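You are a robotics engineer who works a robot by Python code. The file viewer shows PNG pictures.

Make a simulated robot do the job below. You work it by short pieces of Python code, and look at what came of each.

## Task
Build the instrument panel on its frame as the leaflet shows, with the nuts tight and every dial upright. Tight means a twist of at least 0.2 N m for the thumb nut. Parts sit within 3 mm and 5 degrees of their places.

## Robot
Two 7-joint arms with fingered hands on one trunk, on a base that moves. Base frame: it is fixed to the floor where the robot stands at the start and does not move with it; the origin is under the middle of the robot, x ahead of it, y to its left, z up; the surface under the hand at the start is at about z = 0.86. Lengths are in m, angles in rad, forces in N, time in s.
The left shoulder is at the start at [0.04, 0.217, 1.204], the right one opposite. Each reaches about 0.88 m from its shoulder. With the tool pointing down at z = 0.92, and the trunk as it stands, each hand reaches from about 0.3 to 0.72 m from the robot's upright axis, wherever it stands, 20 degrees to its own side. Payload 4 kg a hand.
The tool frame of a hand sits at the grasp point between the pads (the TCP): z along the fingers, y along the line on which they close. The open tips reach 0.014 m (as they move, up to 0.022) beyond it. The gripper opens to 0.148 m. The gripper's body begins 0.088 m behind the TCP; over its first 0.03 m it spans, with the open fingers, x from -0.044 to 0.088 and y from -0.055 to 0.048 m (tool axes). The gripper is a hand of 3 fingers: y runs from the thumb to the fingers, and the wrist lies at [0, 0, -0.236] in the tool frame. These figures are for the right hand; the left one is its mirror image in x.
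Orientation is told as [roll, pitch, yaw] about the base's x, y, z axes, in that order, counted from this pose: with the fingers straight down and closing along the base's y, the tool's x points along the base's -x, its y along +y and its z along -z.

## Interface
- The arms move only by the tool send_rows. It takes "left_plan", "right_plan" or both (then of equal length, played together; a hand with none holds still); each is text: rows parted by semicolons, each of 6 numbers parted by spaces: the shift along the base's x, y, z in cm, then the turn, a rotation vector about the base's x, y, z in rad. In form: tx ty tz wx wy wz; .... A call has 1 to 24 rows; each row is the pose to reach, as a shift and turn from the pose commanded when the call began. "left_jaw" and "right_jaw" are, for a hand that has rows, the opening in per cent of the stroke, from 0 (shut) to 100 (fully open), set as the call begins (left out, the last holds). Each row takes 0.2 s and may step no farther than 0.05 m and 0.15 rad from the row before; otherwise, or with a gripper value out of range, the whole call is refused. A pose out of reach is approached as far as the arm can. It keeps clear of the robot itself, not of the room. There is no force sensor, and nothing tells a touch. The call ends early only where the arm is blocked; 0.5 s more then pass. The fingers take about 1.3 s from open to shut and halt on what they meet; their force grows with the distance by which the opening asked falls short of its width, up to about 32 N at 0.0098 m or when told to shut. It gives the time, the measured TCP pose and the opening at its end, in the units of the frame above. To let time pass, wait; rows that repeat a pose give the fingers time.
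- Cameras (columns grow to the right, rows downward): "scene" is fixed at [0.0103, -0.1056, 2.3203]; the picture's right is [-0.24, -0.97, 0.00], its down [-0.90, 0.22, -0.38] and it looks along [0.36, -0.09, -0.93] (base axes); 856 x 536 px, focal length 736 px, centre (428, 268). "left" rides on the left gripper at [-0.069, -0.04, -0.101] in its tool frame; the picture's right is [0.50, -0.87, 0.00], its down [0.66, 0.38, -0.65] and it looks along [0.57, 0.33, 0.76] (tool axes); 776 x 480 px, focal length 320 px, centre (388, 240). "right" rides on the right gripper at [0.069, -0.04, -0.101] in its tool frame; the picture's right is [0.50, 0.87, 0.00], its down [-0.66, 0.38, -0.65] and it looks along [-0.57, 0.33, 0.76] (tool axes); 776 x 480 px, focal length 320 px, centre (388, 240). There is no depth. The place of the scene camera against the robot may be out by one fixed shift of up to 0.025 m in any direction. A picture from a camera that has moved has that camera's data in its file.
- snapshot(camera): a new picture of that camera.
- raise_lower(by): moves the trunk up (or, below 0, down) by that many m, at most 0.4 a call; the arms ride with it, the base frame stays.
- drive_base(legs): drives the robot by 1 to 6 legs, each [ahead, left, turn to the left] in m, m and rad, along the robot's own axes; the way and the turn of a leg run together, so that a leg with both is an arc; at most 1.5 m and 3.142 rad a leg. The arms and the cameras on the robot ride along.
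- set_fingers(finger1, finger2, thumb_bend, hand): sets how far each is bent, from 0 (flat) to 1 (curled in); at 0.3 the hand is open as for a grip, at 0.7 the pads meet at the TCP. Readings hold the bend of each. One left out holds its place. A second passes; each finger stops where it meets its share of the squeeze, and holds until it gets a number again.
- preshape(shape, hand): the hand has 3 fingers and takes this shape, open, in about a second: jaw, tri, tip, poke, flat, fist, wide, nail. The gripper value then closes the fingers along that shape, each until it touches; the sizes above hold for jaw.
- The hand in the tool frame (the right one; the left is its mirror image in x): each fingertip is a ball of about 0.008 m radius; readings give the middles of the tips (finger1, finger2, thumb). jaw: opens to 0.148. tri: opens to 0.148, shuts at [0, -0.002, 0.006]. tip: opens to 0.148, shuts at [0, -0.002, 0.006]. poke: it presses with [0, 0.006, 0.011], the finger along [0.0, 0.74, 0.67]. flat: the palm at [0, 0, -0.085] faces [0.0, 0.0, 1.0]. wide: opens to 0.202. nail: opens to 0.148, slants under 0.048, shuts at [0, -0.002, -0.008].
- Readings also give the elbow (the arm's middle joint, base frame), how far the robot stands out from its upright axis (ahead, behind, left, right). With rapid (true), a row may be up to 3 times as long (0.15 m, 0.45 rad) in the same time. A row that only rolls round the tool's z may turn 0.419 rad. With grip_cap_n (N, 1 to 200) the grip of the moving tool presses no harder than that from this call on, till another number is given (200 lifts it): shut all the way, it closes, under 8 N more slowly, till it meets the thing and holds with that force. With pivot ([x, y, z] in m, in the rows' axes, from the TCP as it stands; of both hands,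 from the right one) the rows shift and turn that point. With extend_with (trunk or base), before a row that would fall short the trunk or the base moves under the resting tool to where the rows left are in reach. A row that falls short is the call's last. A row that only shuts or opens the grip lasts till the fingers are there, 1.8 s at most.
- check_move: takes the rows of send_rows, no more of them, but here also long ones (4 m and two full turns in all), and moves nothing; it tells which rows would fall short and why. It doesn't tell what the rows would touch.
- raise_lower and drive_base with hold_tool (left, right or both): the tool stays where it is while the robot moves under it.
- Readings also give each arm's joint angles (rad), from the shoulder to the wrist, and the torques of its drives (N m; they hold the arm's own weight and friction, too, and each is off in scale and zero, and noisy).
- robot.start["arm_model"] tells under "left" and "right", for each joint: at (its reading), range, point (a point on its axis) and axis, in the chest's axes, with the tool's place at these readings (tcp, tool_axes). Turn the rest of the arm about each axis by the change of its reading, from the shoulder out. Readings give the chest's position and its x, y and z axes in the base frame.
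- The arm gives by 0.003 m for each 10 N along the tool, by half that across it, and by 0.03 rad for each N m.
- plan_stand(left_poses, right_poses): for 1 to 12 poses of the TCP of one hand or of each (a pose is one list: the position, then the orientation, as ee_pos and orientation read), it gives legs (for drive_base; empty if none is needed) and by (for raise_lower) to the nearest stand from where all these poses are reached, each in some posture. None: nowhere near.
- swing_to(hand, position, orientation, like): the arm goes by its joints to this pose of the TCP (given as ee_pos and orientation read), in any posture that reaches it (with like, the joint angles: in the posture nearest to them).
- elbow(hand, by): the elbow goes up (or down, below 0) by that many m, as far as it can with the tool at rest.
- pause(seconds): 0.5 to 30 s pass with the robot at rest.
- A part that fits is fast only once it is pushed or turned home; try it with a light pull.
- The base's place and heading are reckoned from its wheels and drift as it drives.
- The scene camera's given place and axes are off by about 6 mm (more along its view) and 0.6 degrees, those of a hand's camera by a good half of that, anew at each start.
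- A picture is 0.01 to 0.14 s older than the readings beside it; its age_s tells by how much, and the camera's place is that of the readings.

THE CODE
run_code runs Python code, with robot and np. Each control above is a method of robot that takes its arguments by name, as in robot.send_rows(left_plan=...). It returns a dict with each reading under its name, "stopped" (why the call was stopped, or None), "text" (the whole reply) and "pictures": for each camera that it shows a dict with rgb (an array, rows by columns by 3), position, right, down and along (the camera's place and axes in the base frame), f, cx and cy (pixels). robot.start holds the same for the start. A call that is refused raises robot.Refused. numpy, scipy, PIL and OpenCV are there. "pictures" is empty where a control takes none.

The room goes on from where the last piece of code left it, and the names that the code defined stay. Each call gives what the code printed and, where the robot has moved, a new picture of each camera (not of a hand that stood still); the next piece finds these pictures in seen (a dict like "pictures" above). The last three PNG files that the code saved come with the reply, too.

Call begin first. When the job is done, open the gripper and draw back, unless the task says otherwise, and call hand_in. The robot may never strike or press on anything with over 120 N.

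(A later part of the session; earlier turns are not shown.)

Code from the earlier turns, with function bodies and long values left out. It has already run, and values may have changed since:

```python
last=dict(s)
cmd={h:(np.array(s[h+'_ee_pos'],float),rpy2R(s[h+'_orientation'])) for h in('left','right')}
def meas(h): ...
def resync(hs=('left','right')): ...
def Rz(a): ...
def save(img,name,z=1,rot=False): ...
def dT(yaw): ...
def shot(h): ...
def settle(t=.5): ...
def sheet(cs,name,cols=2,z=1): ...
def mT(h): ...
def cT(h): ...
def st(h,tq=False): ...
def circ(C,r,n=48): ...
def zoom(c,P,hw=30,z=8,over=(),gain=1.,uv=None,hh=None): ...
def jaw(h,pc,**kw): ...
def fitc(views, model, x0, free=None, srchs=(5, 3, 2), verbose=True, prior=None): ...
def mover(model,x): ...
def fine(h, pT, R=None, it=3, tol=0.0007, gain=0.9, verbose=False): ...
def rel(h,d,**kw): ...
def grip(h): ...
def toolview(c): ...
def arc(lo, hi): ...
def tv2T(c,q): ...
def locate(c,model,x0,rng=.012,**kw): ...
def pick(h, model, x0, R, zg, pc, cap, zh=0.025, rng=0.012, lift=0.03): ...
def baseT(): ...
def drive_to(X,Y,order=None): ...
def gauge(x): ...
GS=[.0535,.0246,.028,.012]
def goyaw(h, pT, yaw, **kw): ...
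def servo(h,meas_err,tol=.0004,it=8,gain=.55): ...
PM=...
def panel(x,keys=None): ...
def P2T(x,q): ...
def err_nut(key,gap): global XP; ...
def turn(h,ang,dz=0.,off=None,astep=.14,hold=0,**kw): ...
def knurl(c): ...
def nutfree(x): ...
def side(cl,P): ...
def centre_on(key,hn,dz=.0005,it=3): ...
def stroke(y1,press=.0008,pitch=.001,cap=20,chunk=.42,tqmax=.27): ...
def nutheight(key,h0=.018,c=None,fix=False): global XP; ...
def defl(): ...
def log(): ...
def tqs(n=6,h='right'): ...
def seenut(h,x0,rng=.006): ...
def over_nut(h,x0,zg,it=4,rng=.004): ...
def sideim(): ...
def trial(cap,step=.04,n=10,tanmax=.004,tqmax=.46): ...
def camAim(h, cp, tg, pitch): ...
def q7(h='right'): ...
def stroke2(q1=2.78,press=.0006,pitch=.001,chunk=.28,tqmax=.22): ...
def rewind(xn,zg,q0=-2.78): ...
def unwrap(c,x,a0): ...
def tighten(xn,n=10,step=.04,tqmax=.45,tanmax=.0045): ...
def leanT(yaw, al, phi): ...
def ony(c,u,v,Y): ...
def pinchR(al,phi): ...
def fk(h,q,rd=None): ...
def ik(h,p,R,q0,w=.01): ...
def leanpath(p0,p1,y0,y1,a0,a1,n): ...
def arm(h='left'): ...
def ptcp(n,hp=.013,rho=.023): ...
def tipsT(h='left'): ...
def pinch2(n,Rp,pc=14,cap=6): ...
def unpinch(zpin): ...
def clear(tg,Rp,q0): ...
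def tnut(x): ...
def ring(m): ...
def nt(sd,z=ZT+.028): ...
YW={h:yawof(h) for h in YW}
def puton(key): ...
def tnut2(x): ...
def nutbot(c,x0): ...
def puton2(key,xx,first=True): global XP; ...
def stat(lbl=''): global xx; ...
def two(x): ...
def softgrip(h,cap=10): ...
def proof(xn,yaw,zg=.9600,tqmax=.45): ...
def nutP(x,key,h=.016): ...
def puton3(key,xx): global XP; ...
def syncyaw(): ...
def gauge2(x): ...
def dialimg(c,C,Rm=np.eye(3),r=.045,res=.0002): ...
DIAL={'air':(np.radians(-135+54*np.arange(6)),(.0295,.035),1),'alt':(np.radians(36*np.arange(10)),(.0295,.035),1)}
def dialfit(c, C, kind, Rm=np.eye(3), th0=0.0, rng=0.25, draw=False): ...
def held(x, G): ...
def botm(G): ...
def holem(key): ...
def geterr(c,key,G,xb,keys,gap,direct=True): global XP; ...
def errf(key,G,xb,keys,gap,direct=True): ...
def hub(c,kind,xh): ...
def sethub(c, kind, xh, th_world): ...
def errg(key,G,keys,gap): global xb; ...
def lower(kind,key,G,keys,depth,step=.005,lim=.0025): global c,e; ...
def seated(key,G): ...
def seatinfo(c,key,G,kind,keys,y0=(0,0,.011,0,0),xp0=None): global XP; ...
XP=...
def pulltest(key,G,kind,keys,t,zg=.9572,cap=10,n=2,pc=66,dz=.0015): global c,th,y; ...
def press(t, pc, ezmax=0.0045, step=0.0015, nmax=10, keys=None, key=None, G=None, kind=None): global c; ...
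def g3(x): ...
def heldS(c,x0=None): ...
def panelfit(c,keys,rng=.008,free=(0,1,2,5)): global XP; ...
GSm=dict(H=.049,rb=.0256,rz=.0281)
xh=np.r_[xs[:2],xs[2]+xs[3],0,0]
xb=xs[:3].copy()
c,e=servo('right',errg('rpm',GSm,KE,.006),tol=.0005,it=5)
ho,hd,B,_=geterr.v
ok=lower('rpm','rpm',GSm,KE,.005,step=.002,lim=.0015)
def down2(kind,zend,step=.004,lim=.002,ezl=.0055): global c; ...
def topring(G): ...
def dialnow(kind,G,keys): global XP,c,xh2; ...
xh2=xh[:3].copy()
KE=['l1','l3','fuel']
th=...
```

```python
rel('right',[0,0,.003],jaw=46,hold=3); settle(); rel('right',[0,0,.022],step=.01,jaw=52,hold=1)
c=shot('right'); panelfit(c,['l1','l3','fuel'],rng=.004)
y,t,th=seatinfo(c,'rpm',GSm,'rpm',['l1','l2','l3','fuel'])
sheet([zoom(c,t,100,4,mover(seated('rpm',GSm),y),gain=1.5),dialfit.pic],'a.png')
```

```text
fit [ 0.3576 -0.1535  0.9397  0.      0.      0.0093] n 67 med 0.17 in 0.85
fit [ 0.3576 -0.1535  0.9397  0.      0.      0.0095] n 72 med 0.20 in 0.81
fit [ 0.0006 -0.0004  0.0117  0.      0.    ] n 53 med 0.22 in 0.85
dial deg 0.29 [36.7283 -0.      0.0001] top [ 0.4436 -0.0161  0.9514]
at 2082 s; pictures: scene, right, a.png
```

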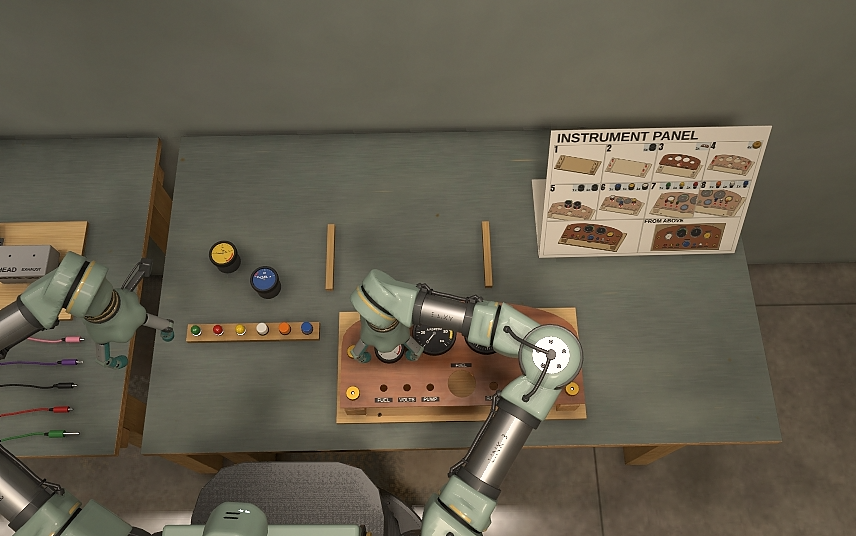

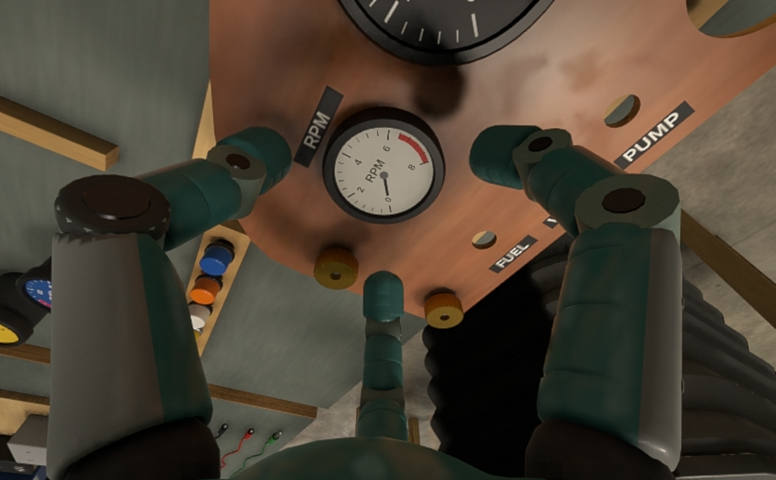

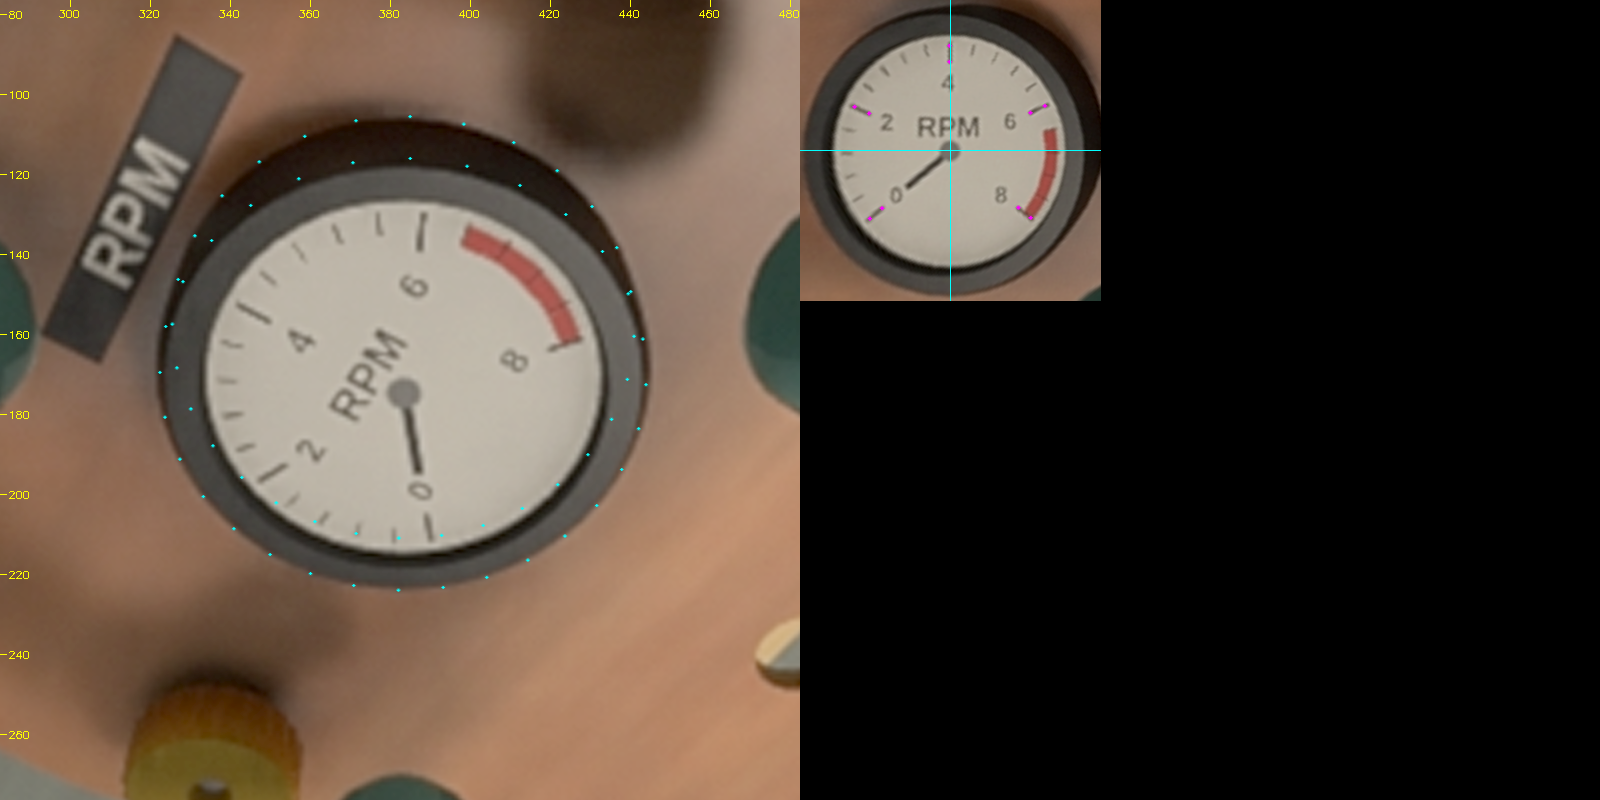

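```python
cp=press(t,23,ezmax=.006)
jaw('right',52); c=shot('right'); y,t,th=seatinfo(c,'rpm',GSm,'rpm',['l1','l2','l3','fuel'])
rel('right',[0,0,1.05-cT('right')[2]],step=.02)
b=baseT(); goyaw('right',[b[0]+.50,b[1]-.12,1.05],1.58,jaw=56)
drive_to(0.012,.43); resync(); syncyaw()
goyaw('right',[.655,.326,.99],1.58,hold=1); st('right')
c=shot('right'); x=locate(c,gauge,np.r_[.661,.326,.861,GS],.02)
im=dialimg(c,[x[0],x[1],.861+.0515-.002],r=.03,res=.0001)
sheet([zoom(c,x[:3]+[0,0,.03],75,4,mover(gauge,x),gain=1.5),im],'a.png')
```

```text
[0.4054 0.4422 0.0146]
z 0.9679 ez 4.0 dq [-0.95 -0.83 -0.3   0.22] rad [25. 24. 25.] tipz [6.1 6.2 6.8]
z 0.9677 ez 5.3 dq [-2.24 -1.4  -1.53 -0.09] rad [25. 24. 25.] tipz [6.1 6.2 6.8]
z 0.9670 ez 6.1 dq [-3.57 -1.72 -3.33  0.69] rad [25.5 24.2 24.1] tipz [6.  6.  5.2]
fit [ 0.3599 -0.1531  0.9415  0.      0.      0.0286] n 51 med 0.71 in 0.49
fit [-0.0009  0.0026  0.0043  0.      0.    ] n 21 med 0.73 in 0.48
dial deg -0.94 [31.6196  0.002  -0.0015] top [ 0.4416 -0.0112  0.9458]
base [0.1141, 0.4167, -0.243] T [0.0174 0.4317] -0.9228744216790032
right T [0.6532 0.3252 0.9918] yaw 1.583 err mm [-1.8 -0.8  1.8] mrad [ 0. -2.  3.] w 0.0826 q [1.791, 0.164, -1.841, 0.86, -1.848, 1.857, 0.051]
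fit [0.6625 0.3373 0.861  0.0535 0.0246 0.028  0.012 ] n 72 med 0.22 in 0.90
at 2095 s; pictures: scene, right, left, a.png
```

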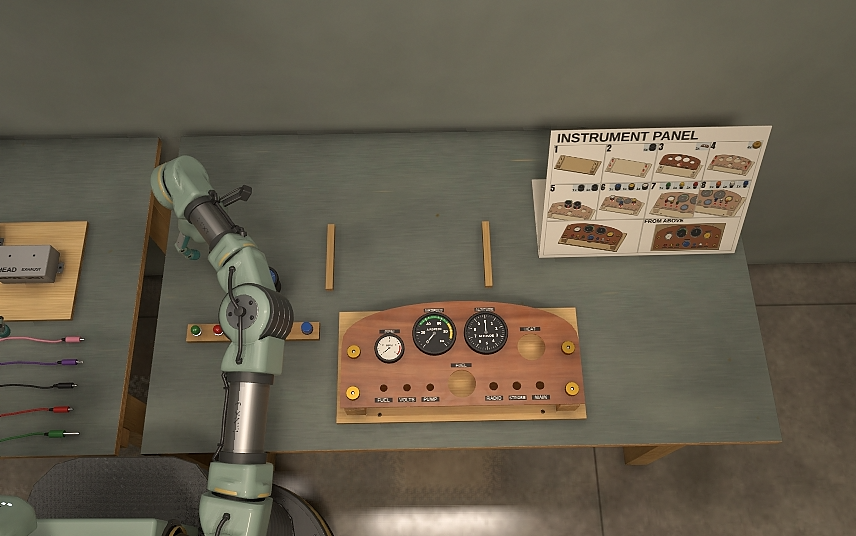

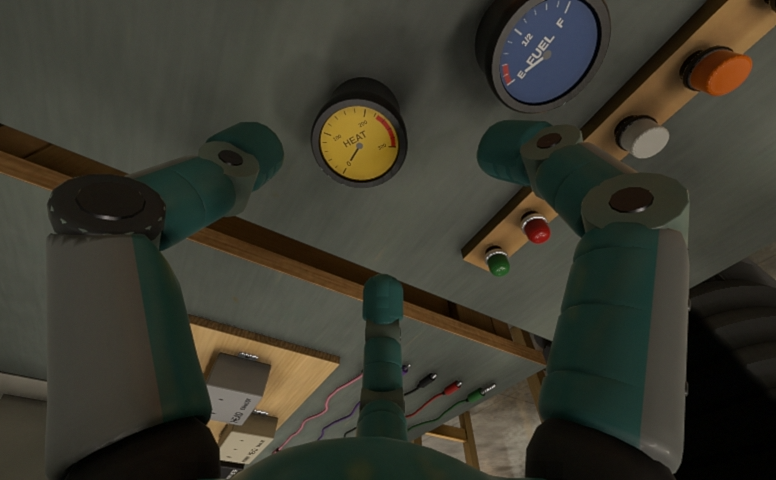

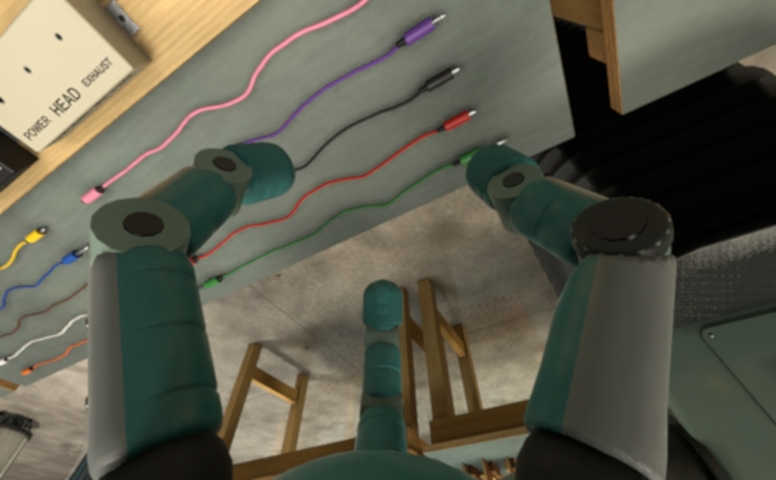

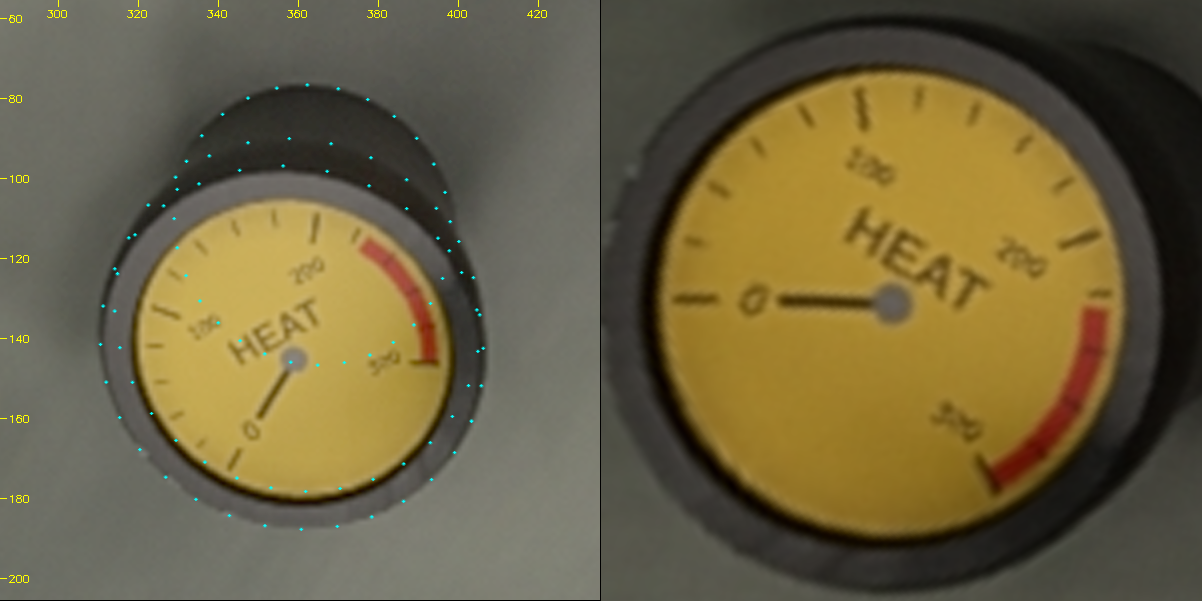

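```python
XP[:]=[0.3576,-0.1545,0.941,0,0,0.009]
DIAL['heat']=(np.radians([-120.,-40,40,120]),(.0178,.021),-1)
th=dialfit(c,[x[0],x[1],.861+.0515-.002],'heat',th0=np.radians(-31)); print(np.degrees(th),dialfit.info)
yw=1.58+th-.008
goyaw('right',[x[0],x[1],.985],yw,hold=1)
xa,c0,c1,c2=pick('right',gauge,x,dT(yw),.9145,52,15,zh=.026)
xs=heldS(c2); print(xs[2]+xs[3],defl())
```

```text
-31.023980217508694 (np.float64(29.47441240310372), np.float64(-0.0003262726982208181), np.float64(0.0008230837231486576))
fit [0.6623 0.3372 0.861  0.0535 0.0246 0.028  0.012 ] n 70 med 0.22 in 0.93
fit [0.6624 0.3378 0.861  0.0535 0.0246 0.028  0.012 ] n 71 med 0.38 in 0.93
fine [0.5408 1.2364 0.    ]
right w 0.0527 bend [0.56, 0.56, 0.56] tips [[0.0309, 0.0176, 0.0064], [-0.0287, 0.0176, 0.005], [0.0004, -0.0327, 0.0053]]
right w 0.0529 bend [0.56, 0.56, 0.56] tips [[0.0309, 0.0176, 0.0064], [-0.0287, 0.0176, 0.005], [-0.0004, -0.0325, 0.0064]]
fit [-0.0011  0.0009 -0.0503  0.0494  0.0256  0.0281  0.011 ] n 77 med 0.18 in 0.83
-0.0008697835447154453 (array([0.0356, 0.0337, 0.0325]), array([-0.0002, -0.0009, -0.0004]), array([0.0064, 0.005 , 0.0064]))
at 2106 s; pictures: scene, right, pick.png
```

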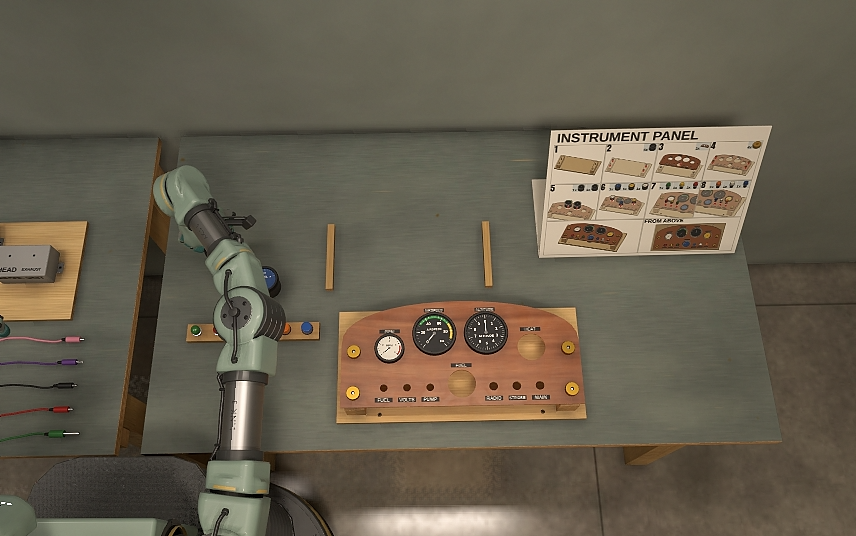

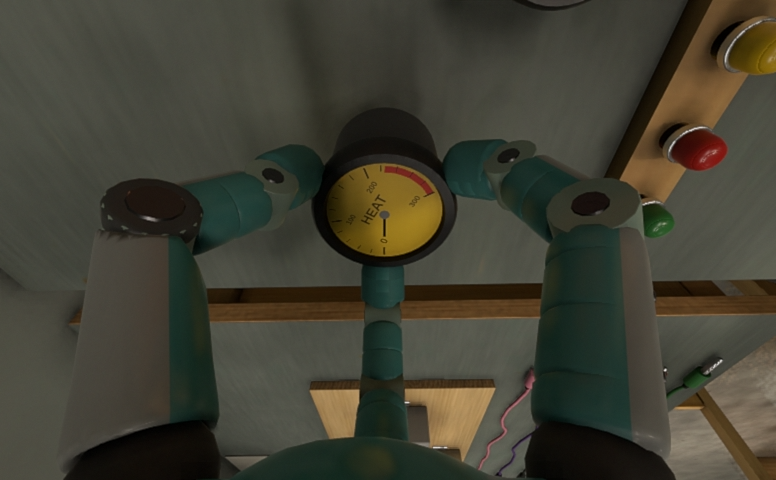

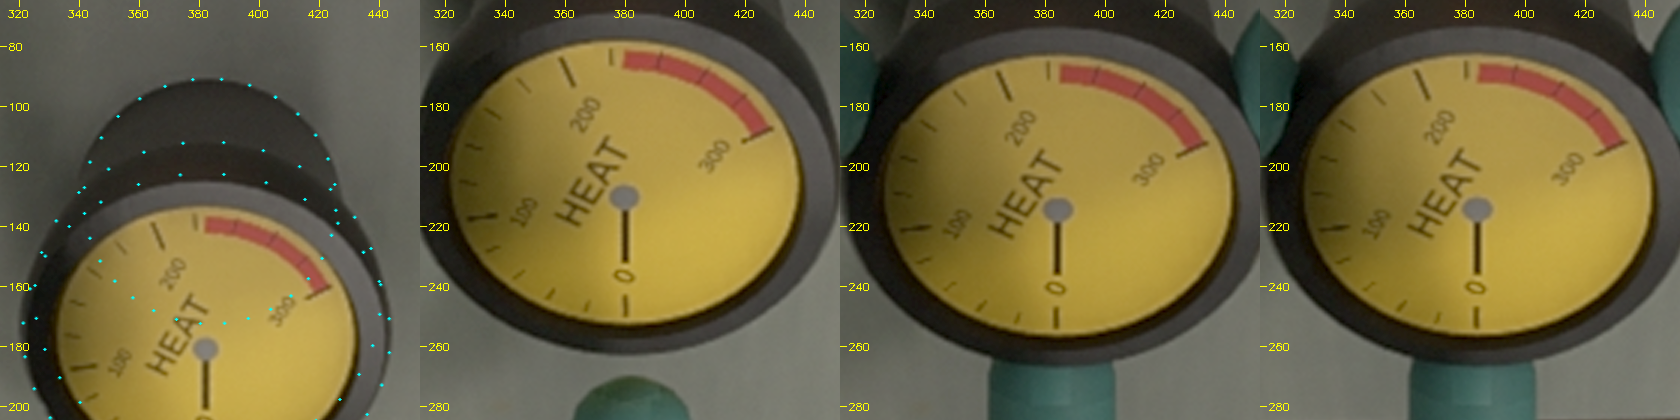

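```python
rel('right',[0,0,1.04-cT('right')[2]],step=.02)
b=baseT(); goyaw('right',[b[0]+.44,b[1]-.15,1.04],1.58,step=.02)
drive_to(0.0,-.14); resync(); syncyaw()
ho=P2T(XP,[*PM['heat'][:2],0]); goyaw('right',[ho[0],ho[1],1.025],1.58,step=.02,hold=1); fine('right',[ho[0],ho[1],1.02],dT(YW['right']))
c=shot('right'); xs=heldS(c,xs); print(xs[2]+xs[3]); grip('right')
save(zoom(c,None,388,2,mover(lambda x:panel(x),XP),uv=(388,240),hh=240,gain=1.3),'a.png')
```

```text
base [-0.0313, -0.127, -0.225] T [-0.0019 -0.1308] 0.10844960955647787
fit [-0.0014  0.0004 -0.0489  0.0485  0.0256  0.0281  0.011 ] n 71 med 0.18 in 0.87
-0.0003475918485324331
right w 0.0529 bend [0.56, 0.56, 0.56] tips [[0.0296, 0.0169, 0.0055], [-0.0292, 0.0166, 0.0049], [0.0003, -0.0321, 0.0055]]
at 2118 s; pictures: scene, right, left, a.png
```

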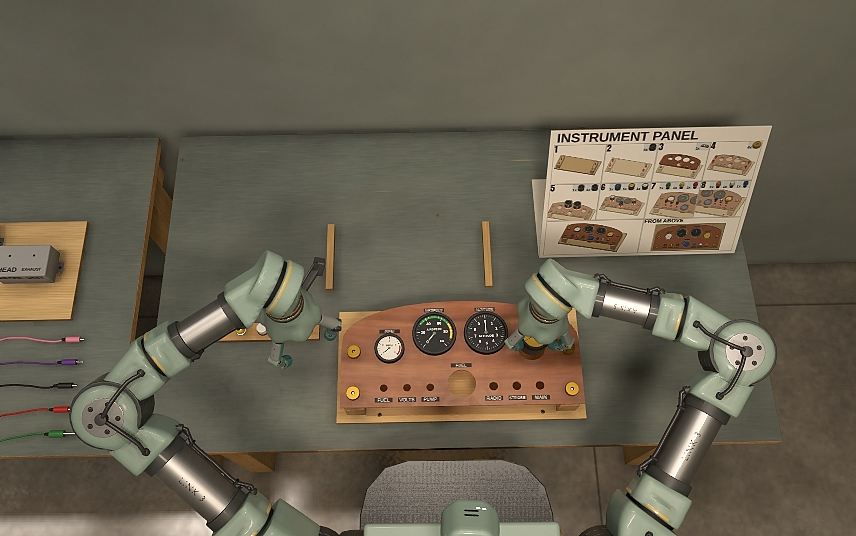

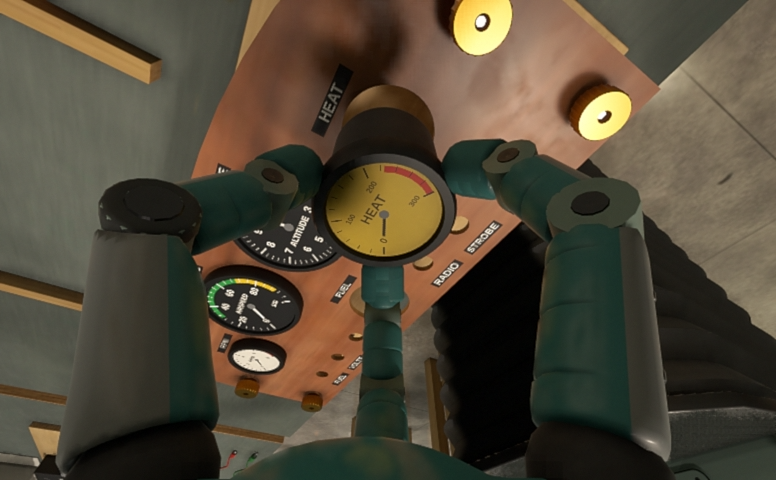

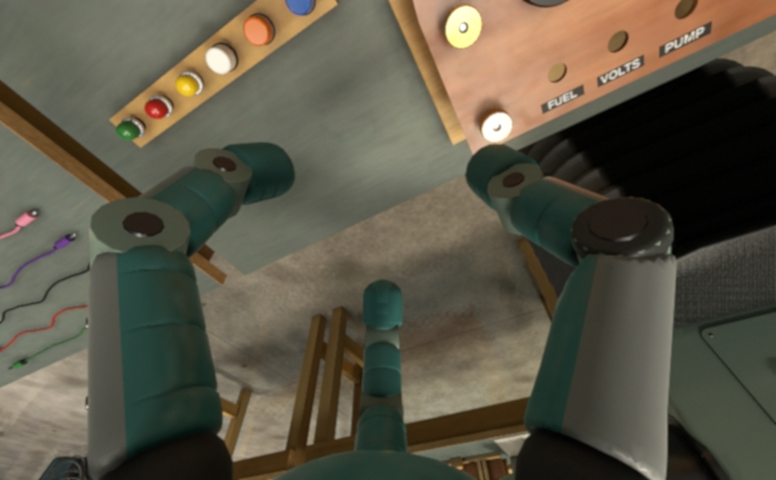

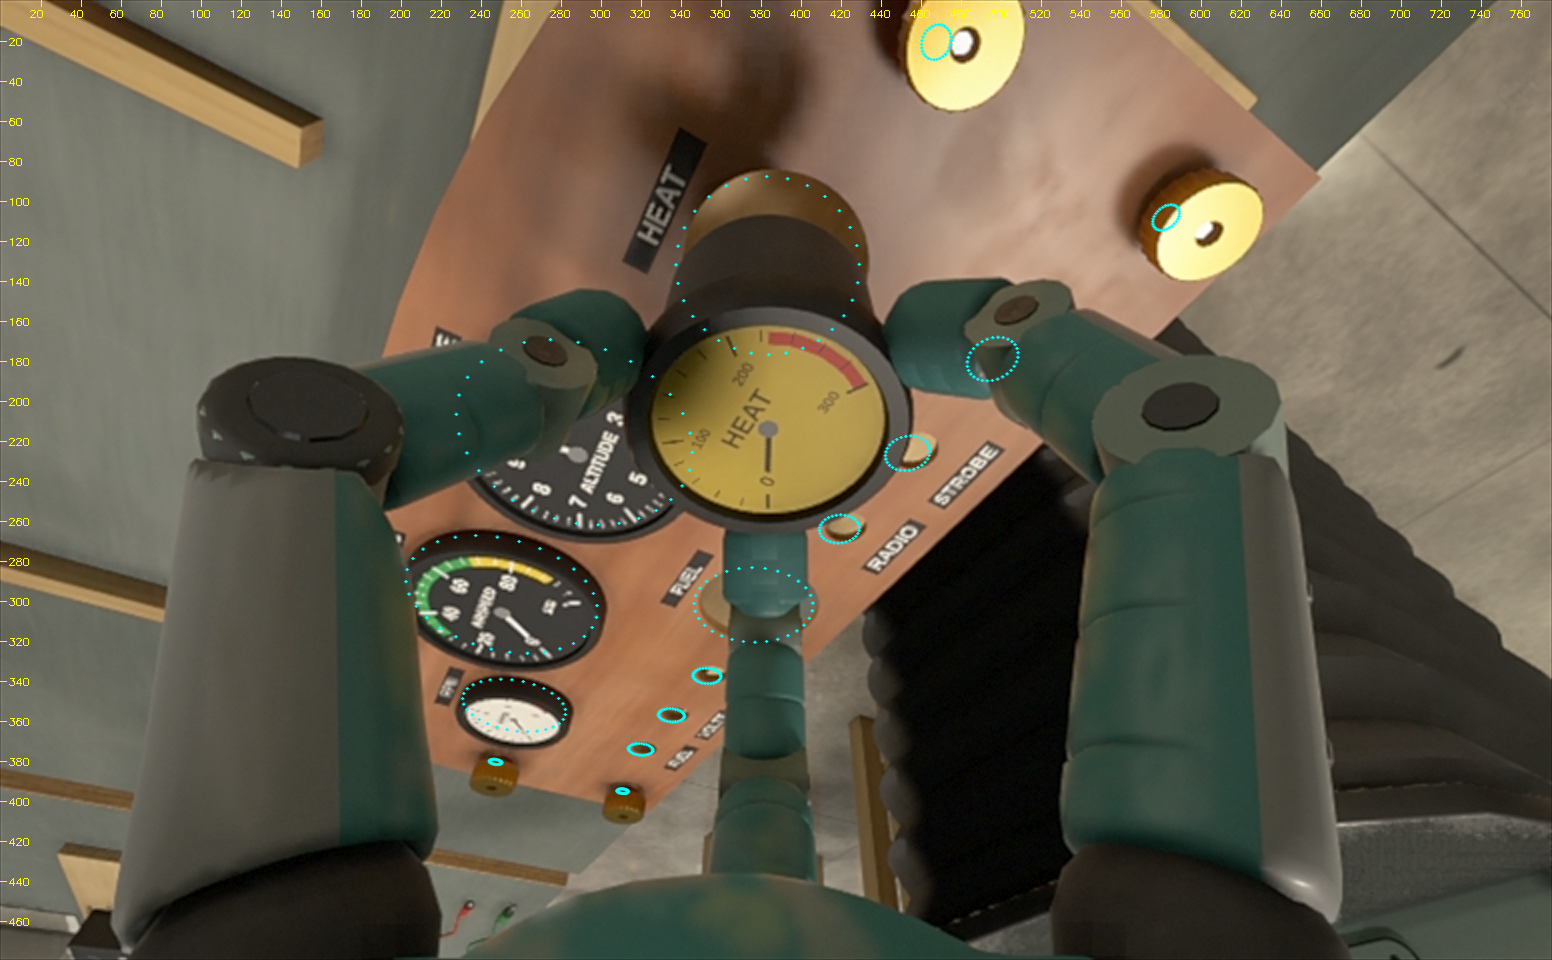

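```python
KE=['k1','k2','l1','l2','l3','fuel']
panelfit(c,KE+['heat'],rng=.005)
xh=np.r_[xs[:2],xs[2]+xs[3],0,0]; xb=xs[:3].copy()
th=dialfit(c,tv2T(c,xh[:3]-[0,0,.002]),'heat',Rz(XP[5])); print(np.degrees(th),dialfit.info)
if abs(th)>.005: turn('right',-th,hold=1)
c,e=servo('right',errf('heat',GSm,xb,KE,.012),tol=.0005,it=5)
th=dialfit(c,tv2T(c,xh[:3]-[0,0,.002]),'heat',Rz(XP[5])); print(np.degrees(th),XP)
print(sethub(c,'heat',xh,th))
c,e=servo('right',errg('heat',GSm,KE,.006),tol=.0005,it=5)
ho,hd,B,_=geterr.v; print((hd-ho)*1e3); errg.off=np.r_[(hd-ho)[:2]*.7,0]
sheet([zoom(c,None,150,4,mover(lambda x:panel(x),XP)+[circ(tv2T(c,xb),GSm['rb'])],uv=(420,190),hh=110,gain=1.3),dialfit.pic],'a.png',2,.75)
```

```text
fit [ 0.3565 -0.1573  0.9415  0.      0.      0.0094] n 139 med 0.14 in 0.90
-0.7690267222966084 (np.float64(29.117553046751354), np.float64(-0.00015845467971777123), np.float64(0.0004511668075903867))
   hole [ 0.4451 -0.2936  0.9414] direct-panel [-0.   0.4] [135.     0.16   0.88]
  err mm [ -0.48  -1.38 -16.58] z 1.0189
   hole [ 0.4452 -0.2946  0.9426] direct-panel [-0.   0.5] [154.     0.15   0.94]
  err mm [ 0.47 -0.59 -4.15] z 1.0076
   hole [ 0.4447 -0.2942  0.9427] direct-panel [-0.1  0.5] [164.     0.13   0.93]
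  err mm [ 0.35 -1.19 -0.44] z 1.0040
   hole [ 0.4445 -0.2942  0.9425] direct-panel [0.2 0.4] [162.     0.12   0.92]
  err mm [ 0.09 -0.64 -0.16] z 1.0035
   hole [ 0.4443 -0.2939  0.9427] direct-panel [0.1 0.4] [166.     0.14   0.9 ]
  err mm [-0.22  0.04  0.4 ] z 1.0032
0.29660547926935016 [ 0.3565 -0.1576  0.9427  0.      0.      0.0083]
[ 0.0004  0.0002 -1.5812]
  err mm [-0.2   0.08 -5.59] z 1.0032
  err mm [ 0.25  0.34 -1.42] z 0.9990
[-0.2007  0.2527  0.    ]
at 2122 s; pictures: scene, right, a.png
```

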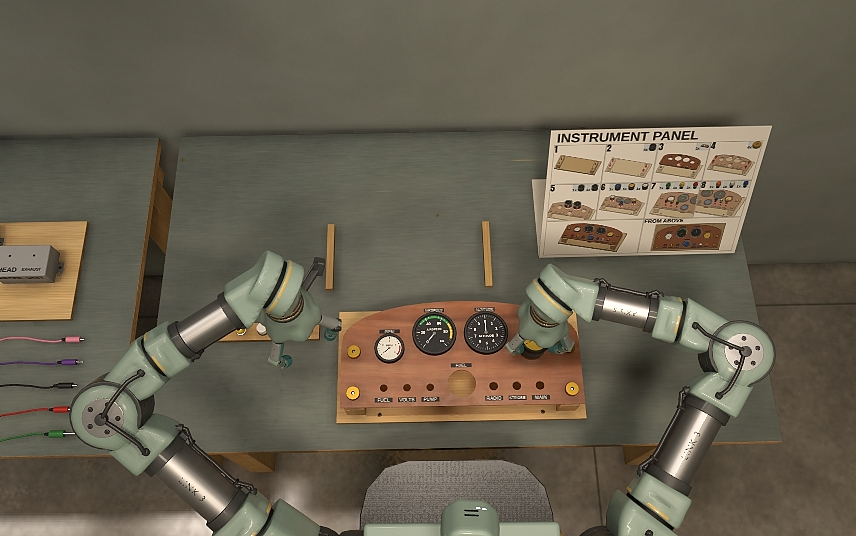

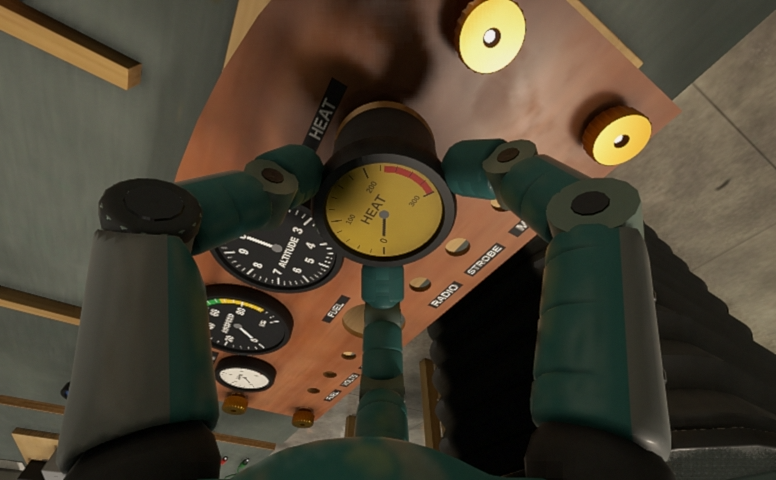

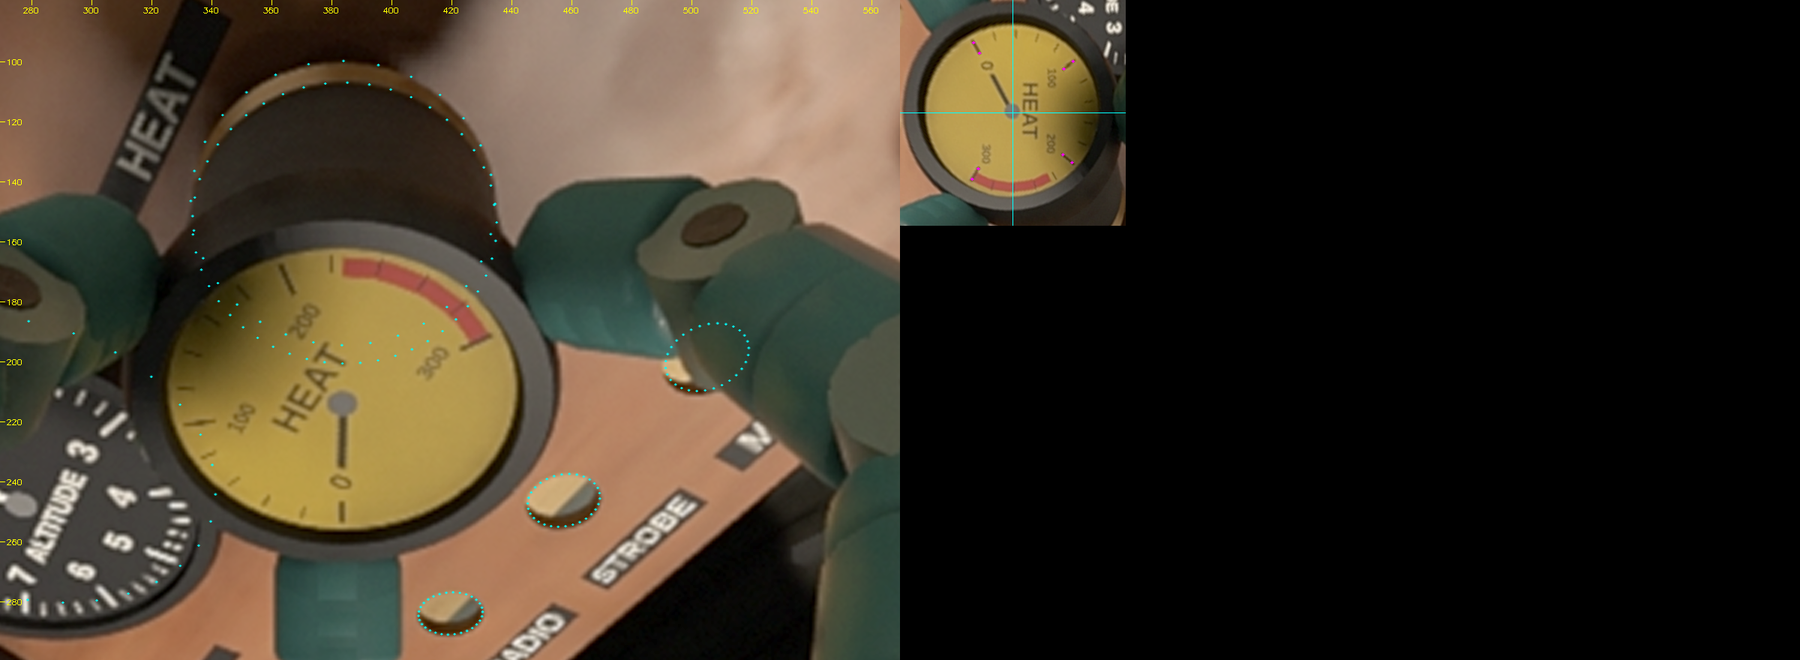

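```python
ok=lower('heat','heat',GSm,KE,.005,step=.002,lim=.0015); print(ok)
if ok:
    ok=lower('heat','heat',GSm,KE,.026,step=.0045,lim=.002); print(ok)
    xh2=xh[:3].copy(); th=dialnow('heat',GSm,KE)
```

```text
z 0.9967 e [-0.1  0.2 -5.9] hub [ 0.  -0.  -0.1] ez 0.3 w 0.0528 rad [34.1 33.6 32.1] tipz [5.5 4.9 5.5]
z 0.9961 e [-0.  -0.2 -4.2] hub [-0.1  0.  -3.6] ez 1.7 w 0.0521 rad [34.1 33.5 33.4] tipz [5.5 6.5 5.3]
z 0.9937 e [-0.4 -0.4 -1.7] hub [-0.1  0.  -3.6] ez 1.3 w 0.0521 rad [34.1 33.5 33.4] tipz [5.5 6.5 5.3]
z 0.9910 e [ 0.7  0.1 -0.1] hub [-0.1  0.  -3.5] ez 0.6 w 0.0521 rad [34.1 33.5 33.4] tipz [5.5 6.5 5.3]
z 0.9886 e [0.2 0.3 2.8] hub [-0.1  0.  -3.5] ez 0.2 w 0.0521 rad [34.1 33.5 33.4] tipz [5.5 6.5 5.3]
z 0.9873 e [ 0.1 -0.1  4.5] hub [-0.1  0.  -3.5] ez 0.9 w 0.0521 rad [34.1 33.5 33.4] tipz [5.5 6.5 5.3]
True
z 0.9819 e [-0.1  0.6  8.1] hub [-0. -0.  0.] ez -0.0 w 0.0521 rad [34.1 33.5 33.4] tipz [5.5 6.5 5.3]
z 0.9780 e [-0.1  0.3 13. ] hub [-0. -0.  0.] ez 0.6 w 0.0521 rad [34.1 33.5 33.4] tipz [5.5 6.5 5.3]
z 0.9738 e [-1.  -0.2 17.9] hub [-0.  0.  0.] ez 0.9 w 0.0521 rad [34.1 33.5 33.4] tipz [5.5 6.5 5.3]
z 0.9679 e [-0.4  0.1 22.7] hub [ 0.1  0.2 -3.8] ez -0.5 w 0.0505 rad [33.  32.4 31.1] tipz [5.1 5.4 4.8]
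z 0.9657 e [-0.6  0.2 25.4] hub [ 0.4  0.4 -5. ] ez 0.6 w 0.0497 rad [32.4 31.3 30.1] tipz [5.1 4.4 4.6]
True
dial deg -0.17 [28.3309 -0.0003  0.0008] top over panel 23.2 xh [-1.5  0.6 -0.2] XP [ 0.3556 -0.1567  0.9422  0.0062] [172.     0.11   0.94]
at 2129 s; pictures: scene, right
```

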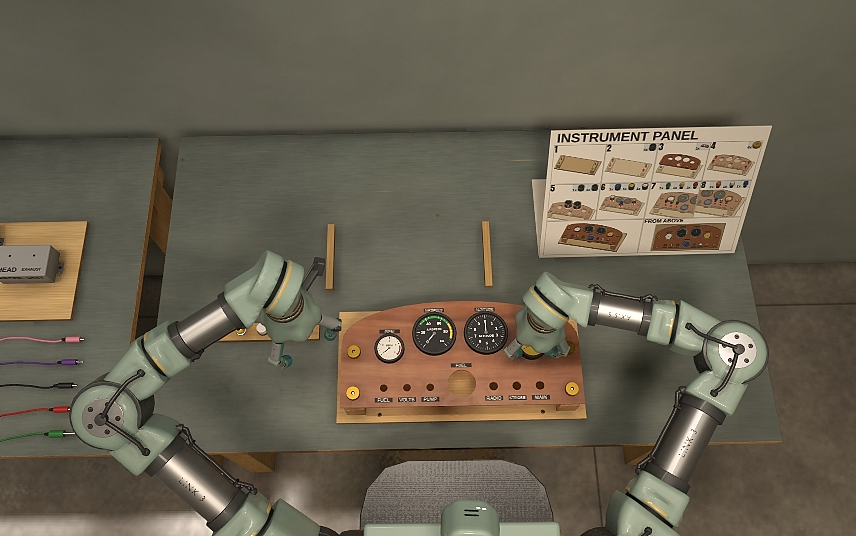

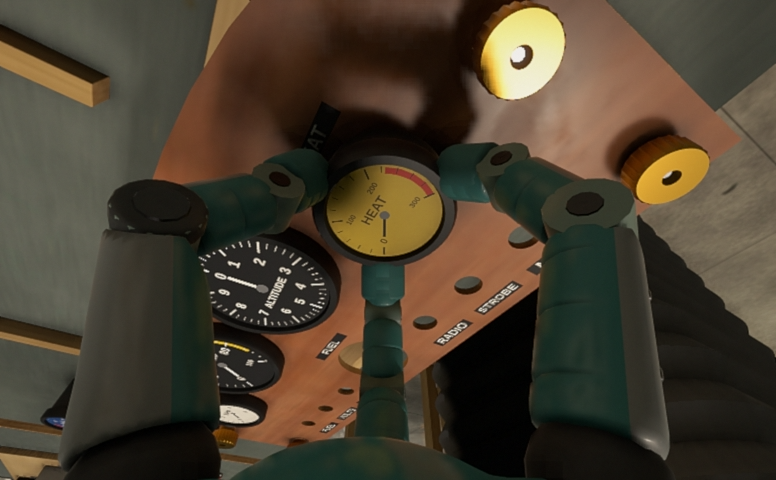

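```python
def finish(key,G,kind,keys,zend=.9583,pc=44):
    global c,y,t,th
    n=0
    while mT('right')[0][2]>zend+.0006 and n<5:
        n+=1; rel('right',[0,0,-min(.0026,mT('right')[0][2]-zend)],step=.002,hold=1); ez=(meas('right')[0]-cmd['right'][0])[2]
        print('z',mT('right')[0][2],'ez %.1f'%(ez*1e3),np.round(last['right_joint torques'][:4],1),last['right_width']); th=dialnow(kind,G,keys)
        if ez>.0045: break
    jaw('right',pc); settle(); rel('right',[0,0,.024],step=.008,hold=1); jaw('right',52)
    c=shot('right'); panelfit(c,keys,rng=.003); y,t,th=seatinfo(c,key,G,kind,keys)
    sheet([zoom(c,t,100,4,mover(seated(key,G),y),gain=1.5),dialfit.pic],'a.png')
finish('heat',GSm,'heat',KE+['k3'])
```

```text
z 0.9634 ez 0.9 [13.  -1.8  7.3 -0.2] 0.0491
dial deg -0.48 [29.0527 -0.0003  0.0007] top over panel 21.0 xh [-1.4  0.6 -0.3] XP [ 0.3565 -0.1574  0.9421  0.0069] [188.     0.11   0.94]
z 0.9604 ez 0.5 [12.8 -1.1  7.4  0.3] 0.0491
dial deg -0.47 [26.5997 -0.0003  0.0007] top over panel 18.0 xh [-1.4  0.5 -0.3] XP [ 0.3569 -0.1568  0.9421  0.0073] [190.     0.09   0.93]
z 0.958 ez 0.2 [13.  -1.8  7.3  0.1] 0.0491
dial deg -0.44 [27.8414 -0.0003  0.0007] top over panel 16.5 xh [-1.4  0.6 -0.4] XP [ 0.3569 -0.157   0.9411  0.0069] [190.     0.1    0.95]
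fit [ 0.3563 -0.1572  0.9429  0.      0.      0.0102] n 198 med 0.19 in 0.88
fit [ 0.3563 -0.1571  0.9429  0.      0.      0.0102] n 197 med 0.19 in 0.89
fit [ 0.     -0.0009  0.0121  0.      0.    ] n 47 med 0.16 in 0.87
dial deg -0.97 [29.5503 -0.0004  0.0007] top [ 0.4444 -0.2942  0.955 ]
at 2135 s; pictures: scene, right, a.png
```

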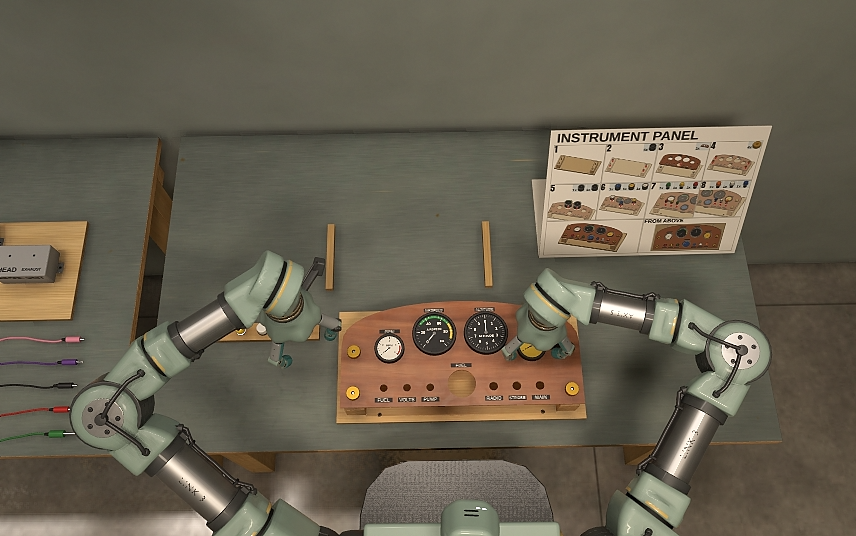

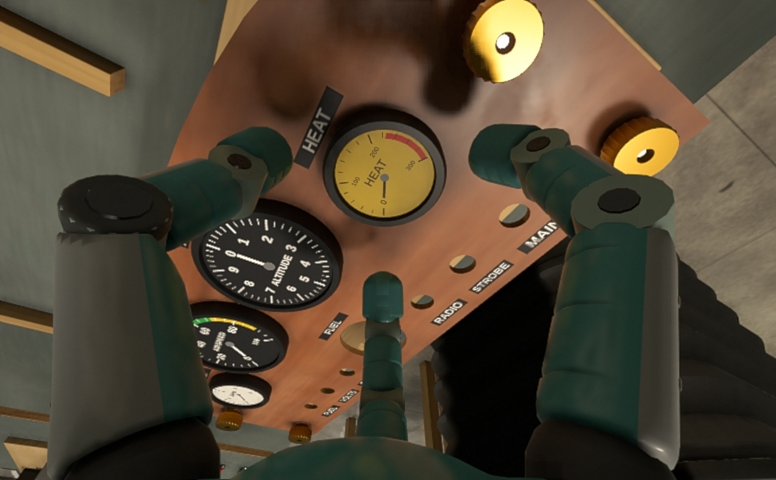

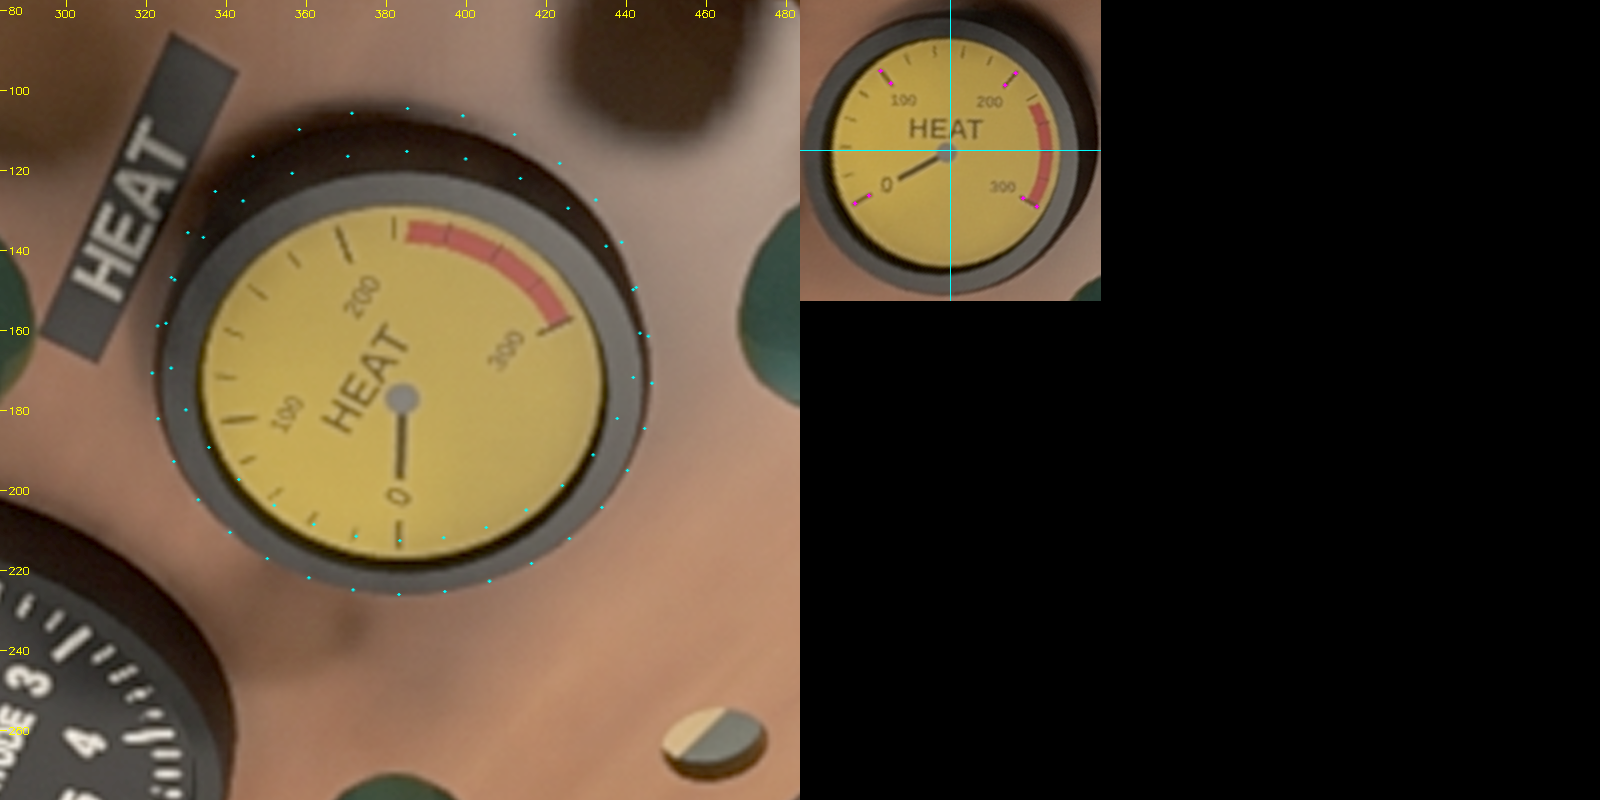

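```python
cp=press(t,23,ezmax=.0055)
jaw('right',52); c=shot('right'); panelfit(c,KE+['k3'],rng=.004); y,t,th=seatinfo(c,'heat',GSm,'heat',KE+['k3'])
rel('right',[0,0,1.05-cT('right')[2]],step=.02)
b=baseT(); goyaw('right',[b[0]+.48,b[1]-.13,1.05],1.58,jaw=56)
drive_to(0.0,.36); resync(); syncyaw()
goyaw('right',[.60,.24,.99],1.58,hold=1); st('right')
c=shot('right'); x=locate(c,gauge,np.r_[.60,.243,.861,GS],.02)
im=dialimg(c,[x[0],x[1],.861+.0515-.002],r=.03,res=.0001)
sheet([zoom(c,x[:3]+[0,0,.03],75,4,mover(gauge,x),gain=1.5),im],'a.png')
```

```text
[ 0.255  -1.1779 -0.3307]
z 0.9705 ez 0.6 dq [-0.72 -0.14 -0.46 -0.45] rad [24.6 24.6 25.4] tipz [5.5 6.2 6.2]
z 0.9682 ez -0.2 dq [-0.62 -0.11 -0.43 -0.17] rad [24.6 24.6 25.4] tipz [5.5 6.2 6.2]
z 0.9678 ez 0.9 dq [-1.11  0.25 -1.09 -0.43] rad [24.6 24.6 25.4] tipz [5.5 6.2 6.2]
z 0.9687 ez 3.3 dq [-2.1  -0.65 -1.55  0.17] rad [24.6 24.6 25.4] tipz [5.5 6.2 6.2]
z 0.9685 ez 4.6 dq [-2.98  0.37 -2.39 -0.12] rad [25.4 24.6 25.4] tipz [5.1 6.2 6.2]
z 0.9686 ez 6.2 dq [-4.3  -0.84 -3.04 -0.01] rad [24.8 24.6 25.4] tipz [6.7 6.2 6.2]
fit [ 0.3571 -0.1579  0.9421  0.      0.      0.0093] n 199 med 0.19 in 0.87
fit [ 0.3571 -0.1579  0.9421  0.      0.      0.0093] n 199 med 0.19 in 0.87
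fit [ 0.0007 -0.0021  0.0132  0.      0.    ] n 52 med 0.32 in 0.81
dial deg -0.89 [29.4839 -0.0005  0.0009] top [ 0.4458 -0.2962  0.9553]
base [0.0862, 0.3483, -0.224] T [0.0056 0.3588] 0.16574538906956024
right T [0.601  0.2384 0.9902] yaw 1.578 err mm [ 1.  -1.6  0.2] mrad [ 1. -1. -2.] w 0.0823 q [1.817, 0.337, -1.806, 1.222, -1.874, 1.819, 0.271]
fit [0.6036 0.2431 0.861  0.0535 0.0246 0.028  0.012 ] n 72 med 0.40 in 0.82
at 2152 s; pictures: scene, right, left, a.png
```

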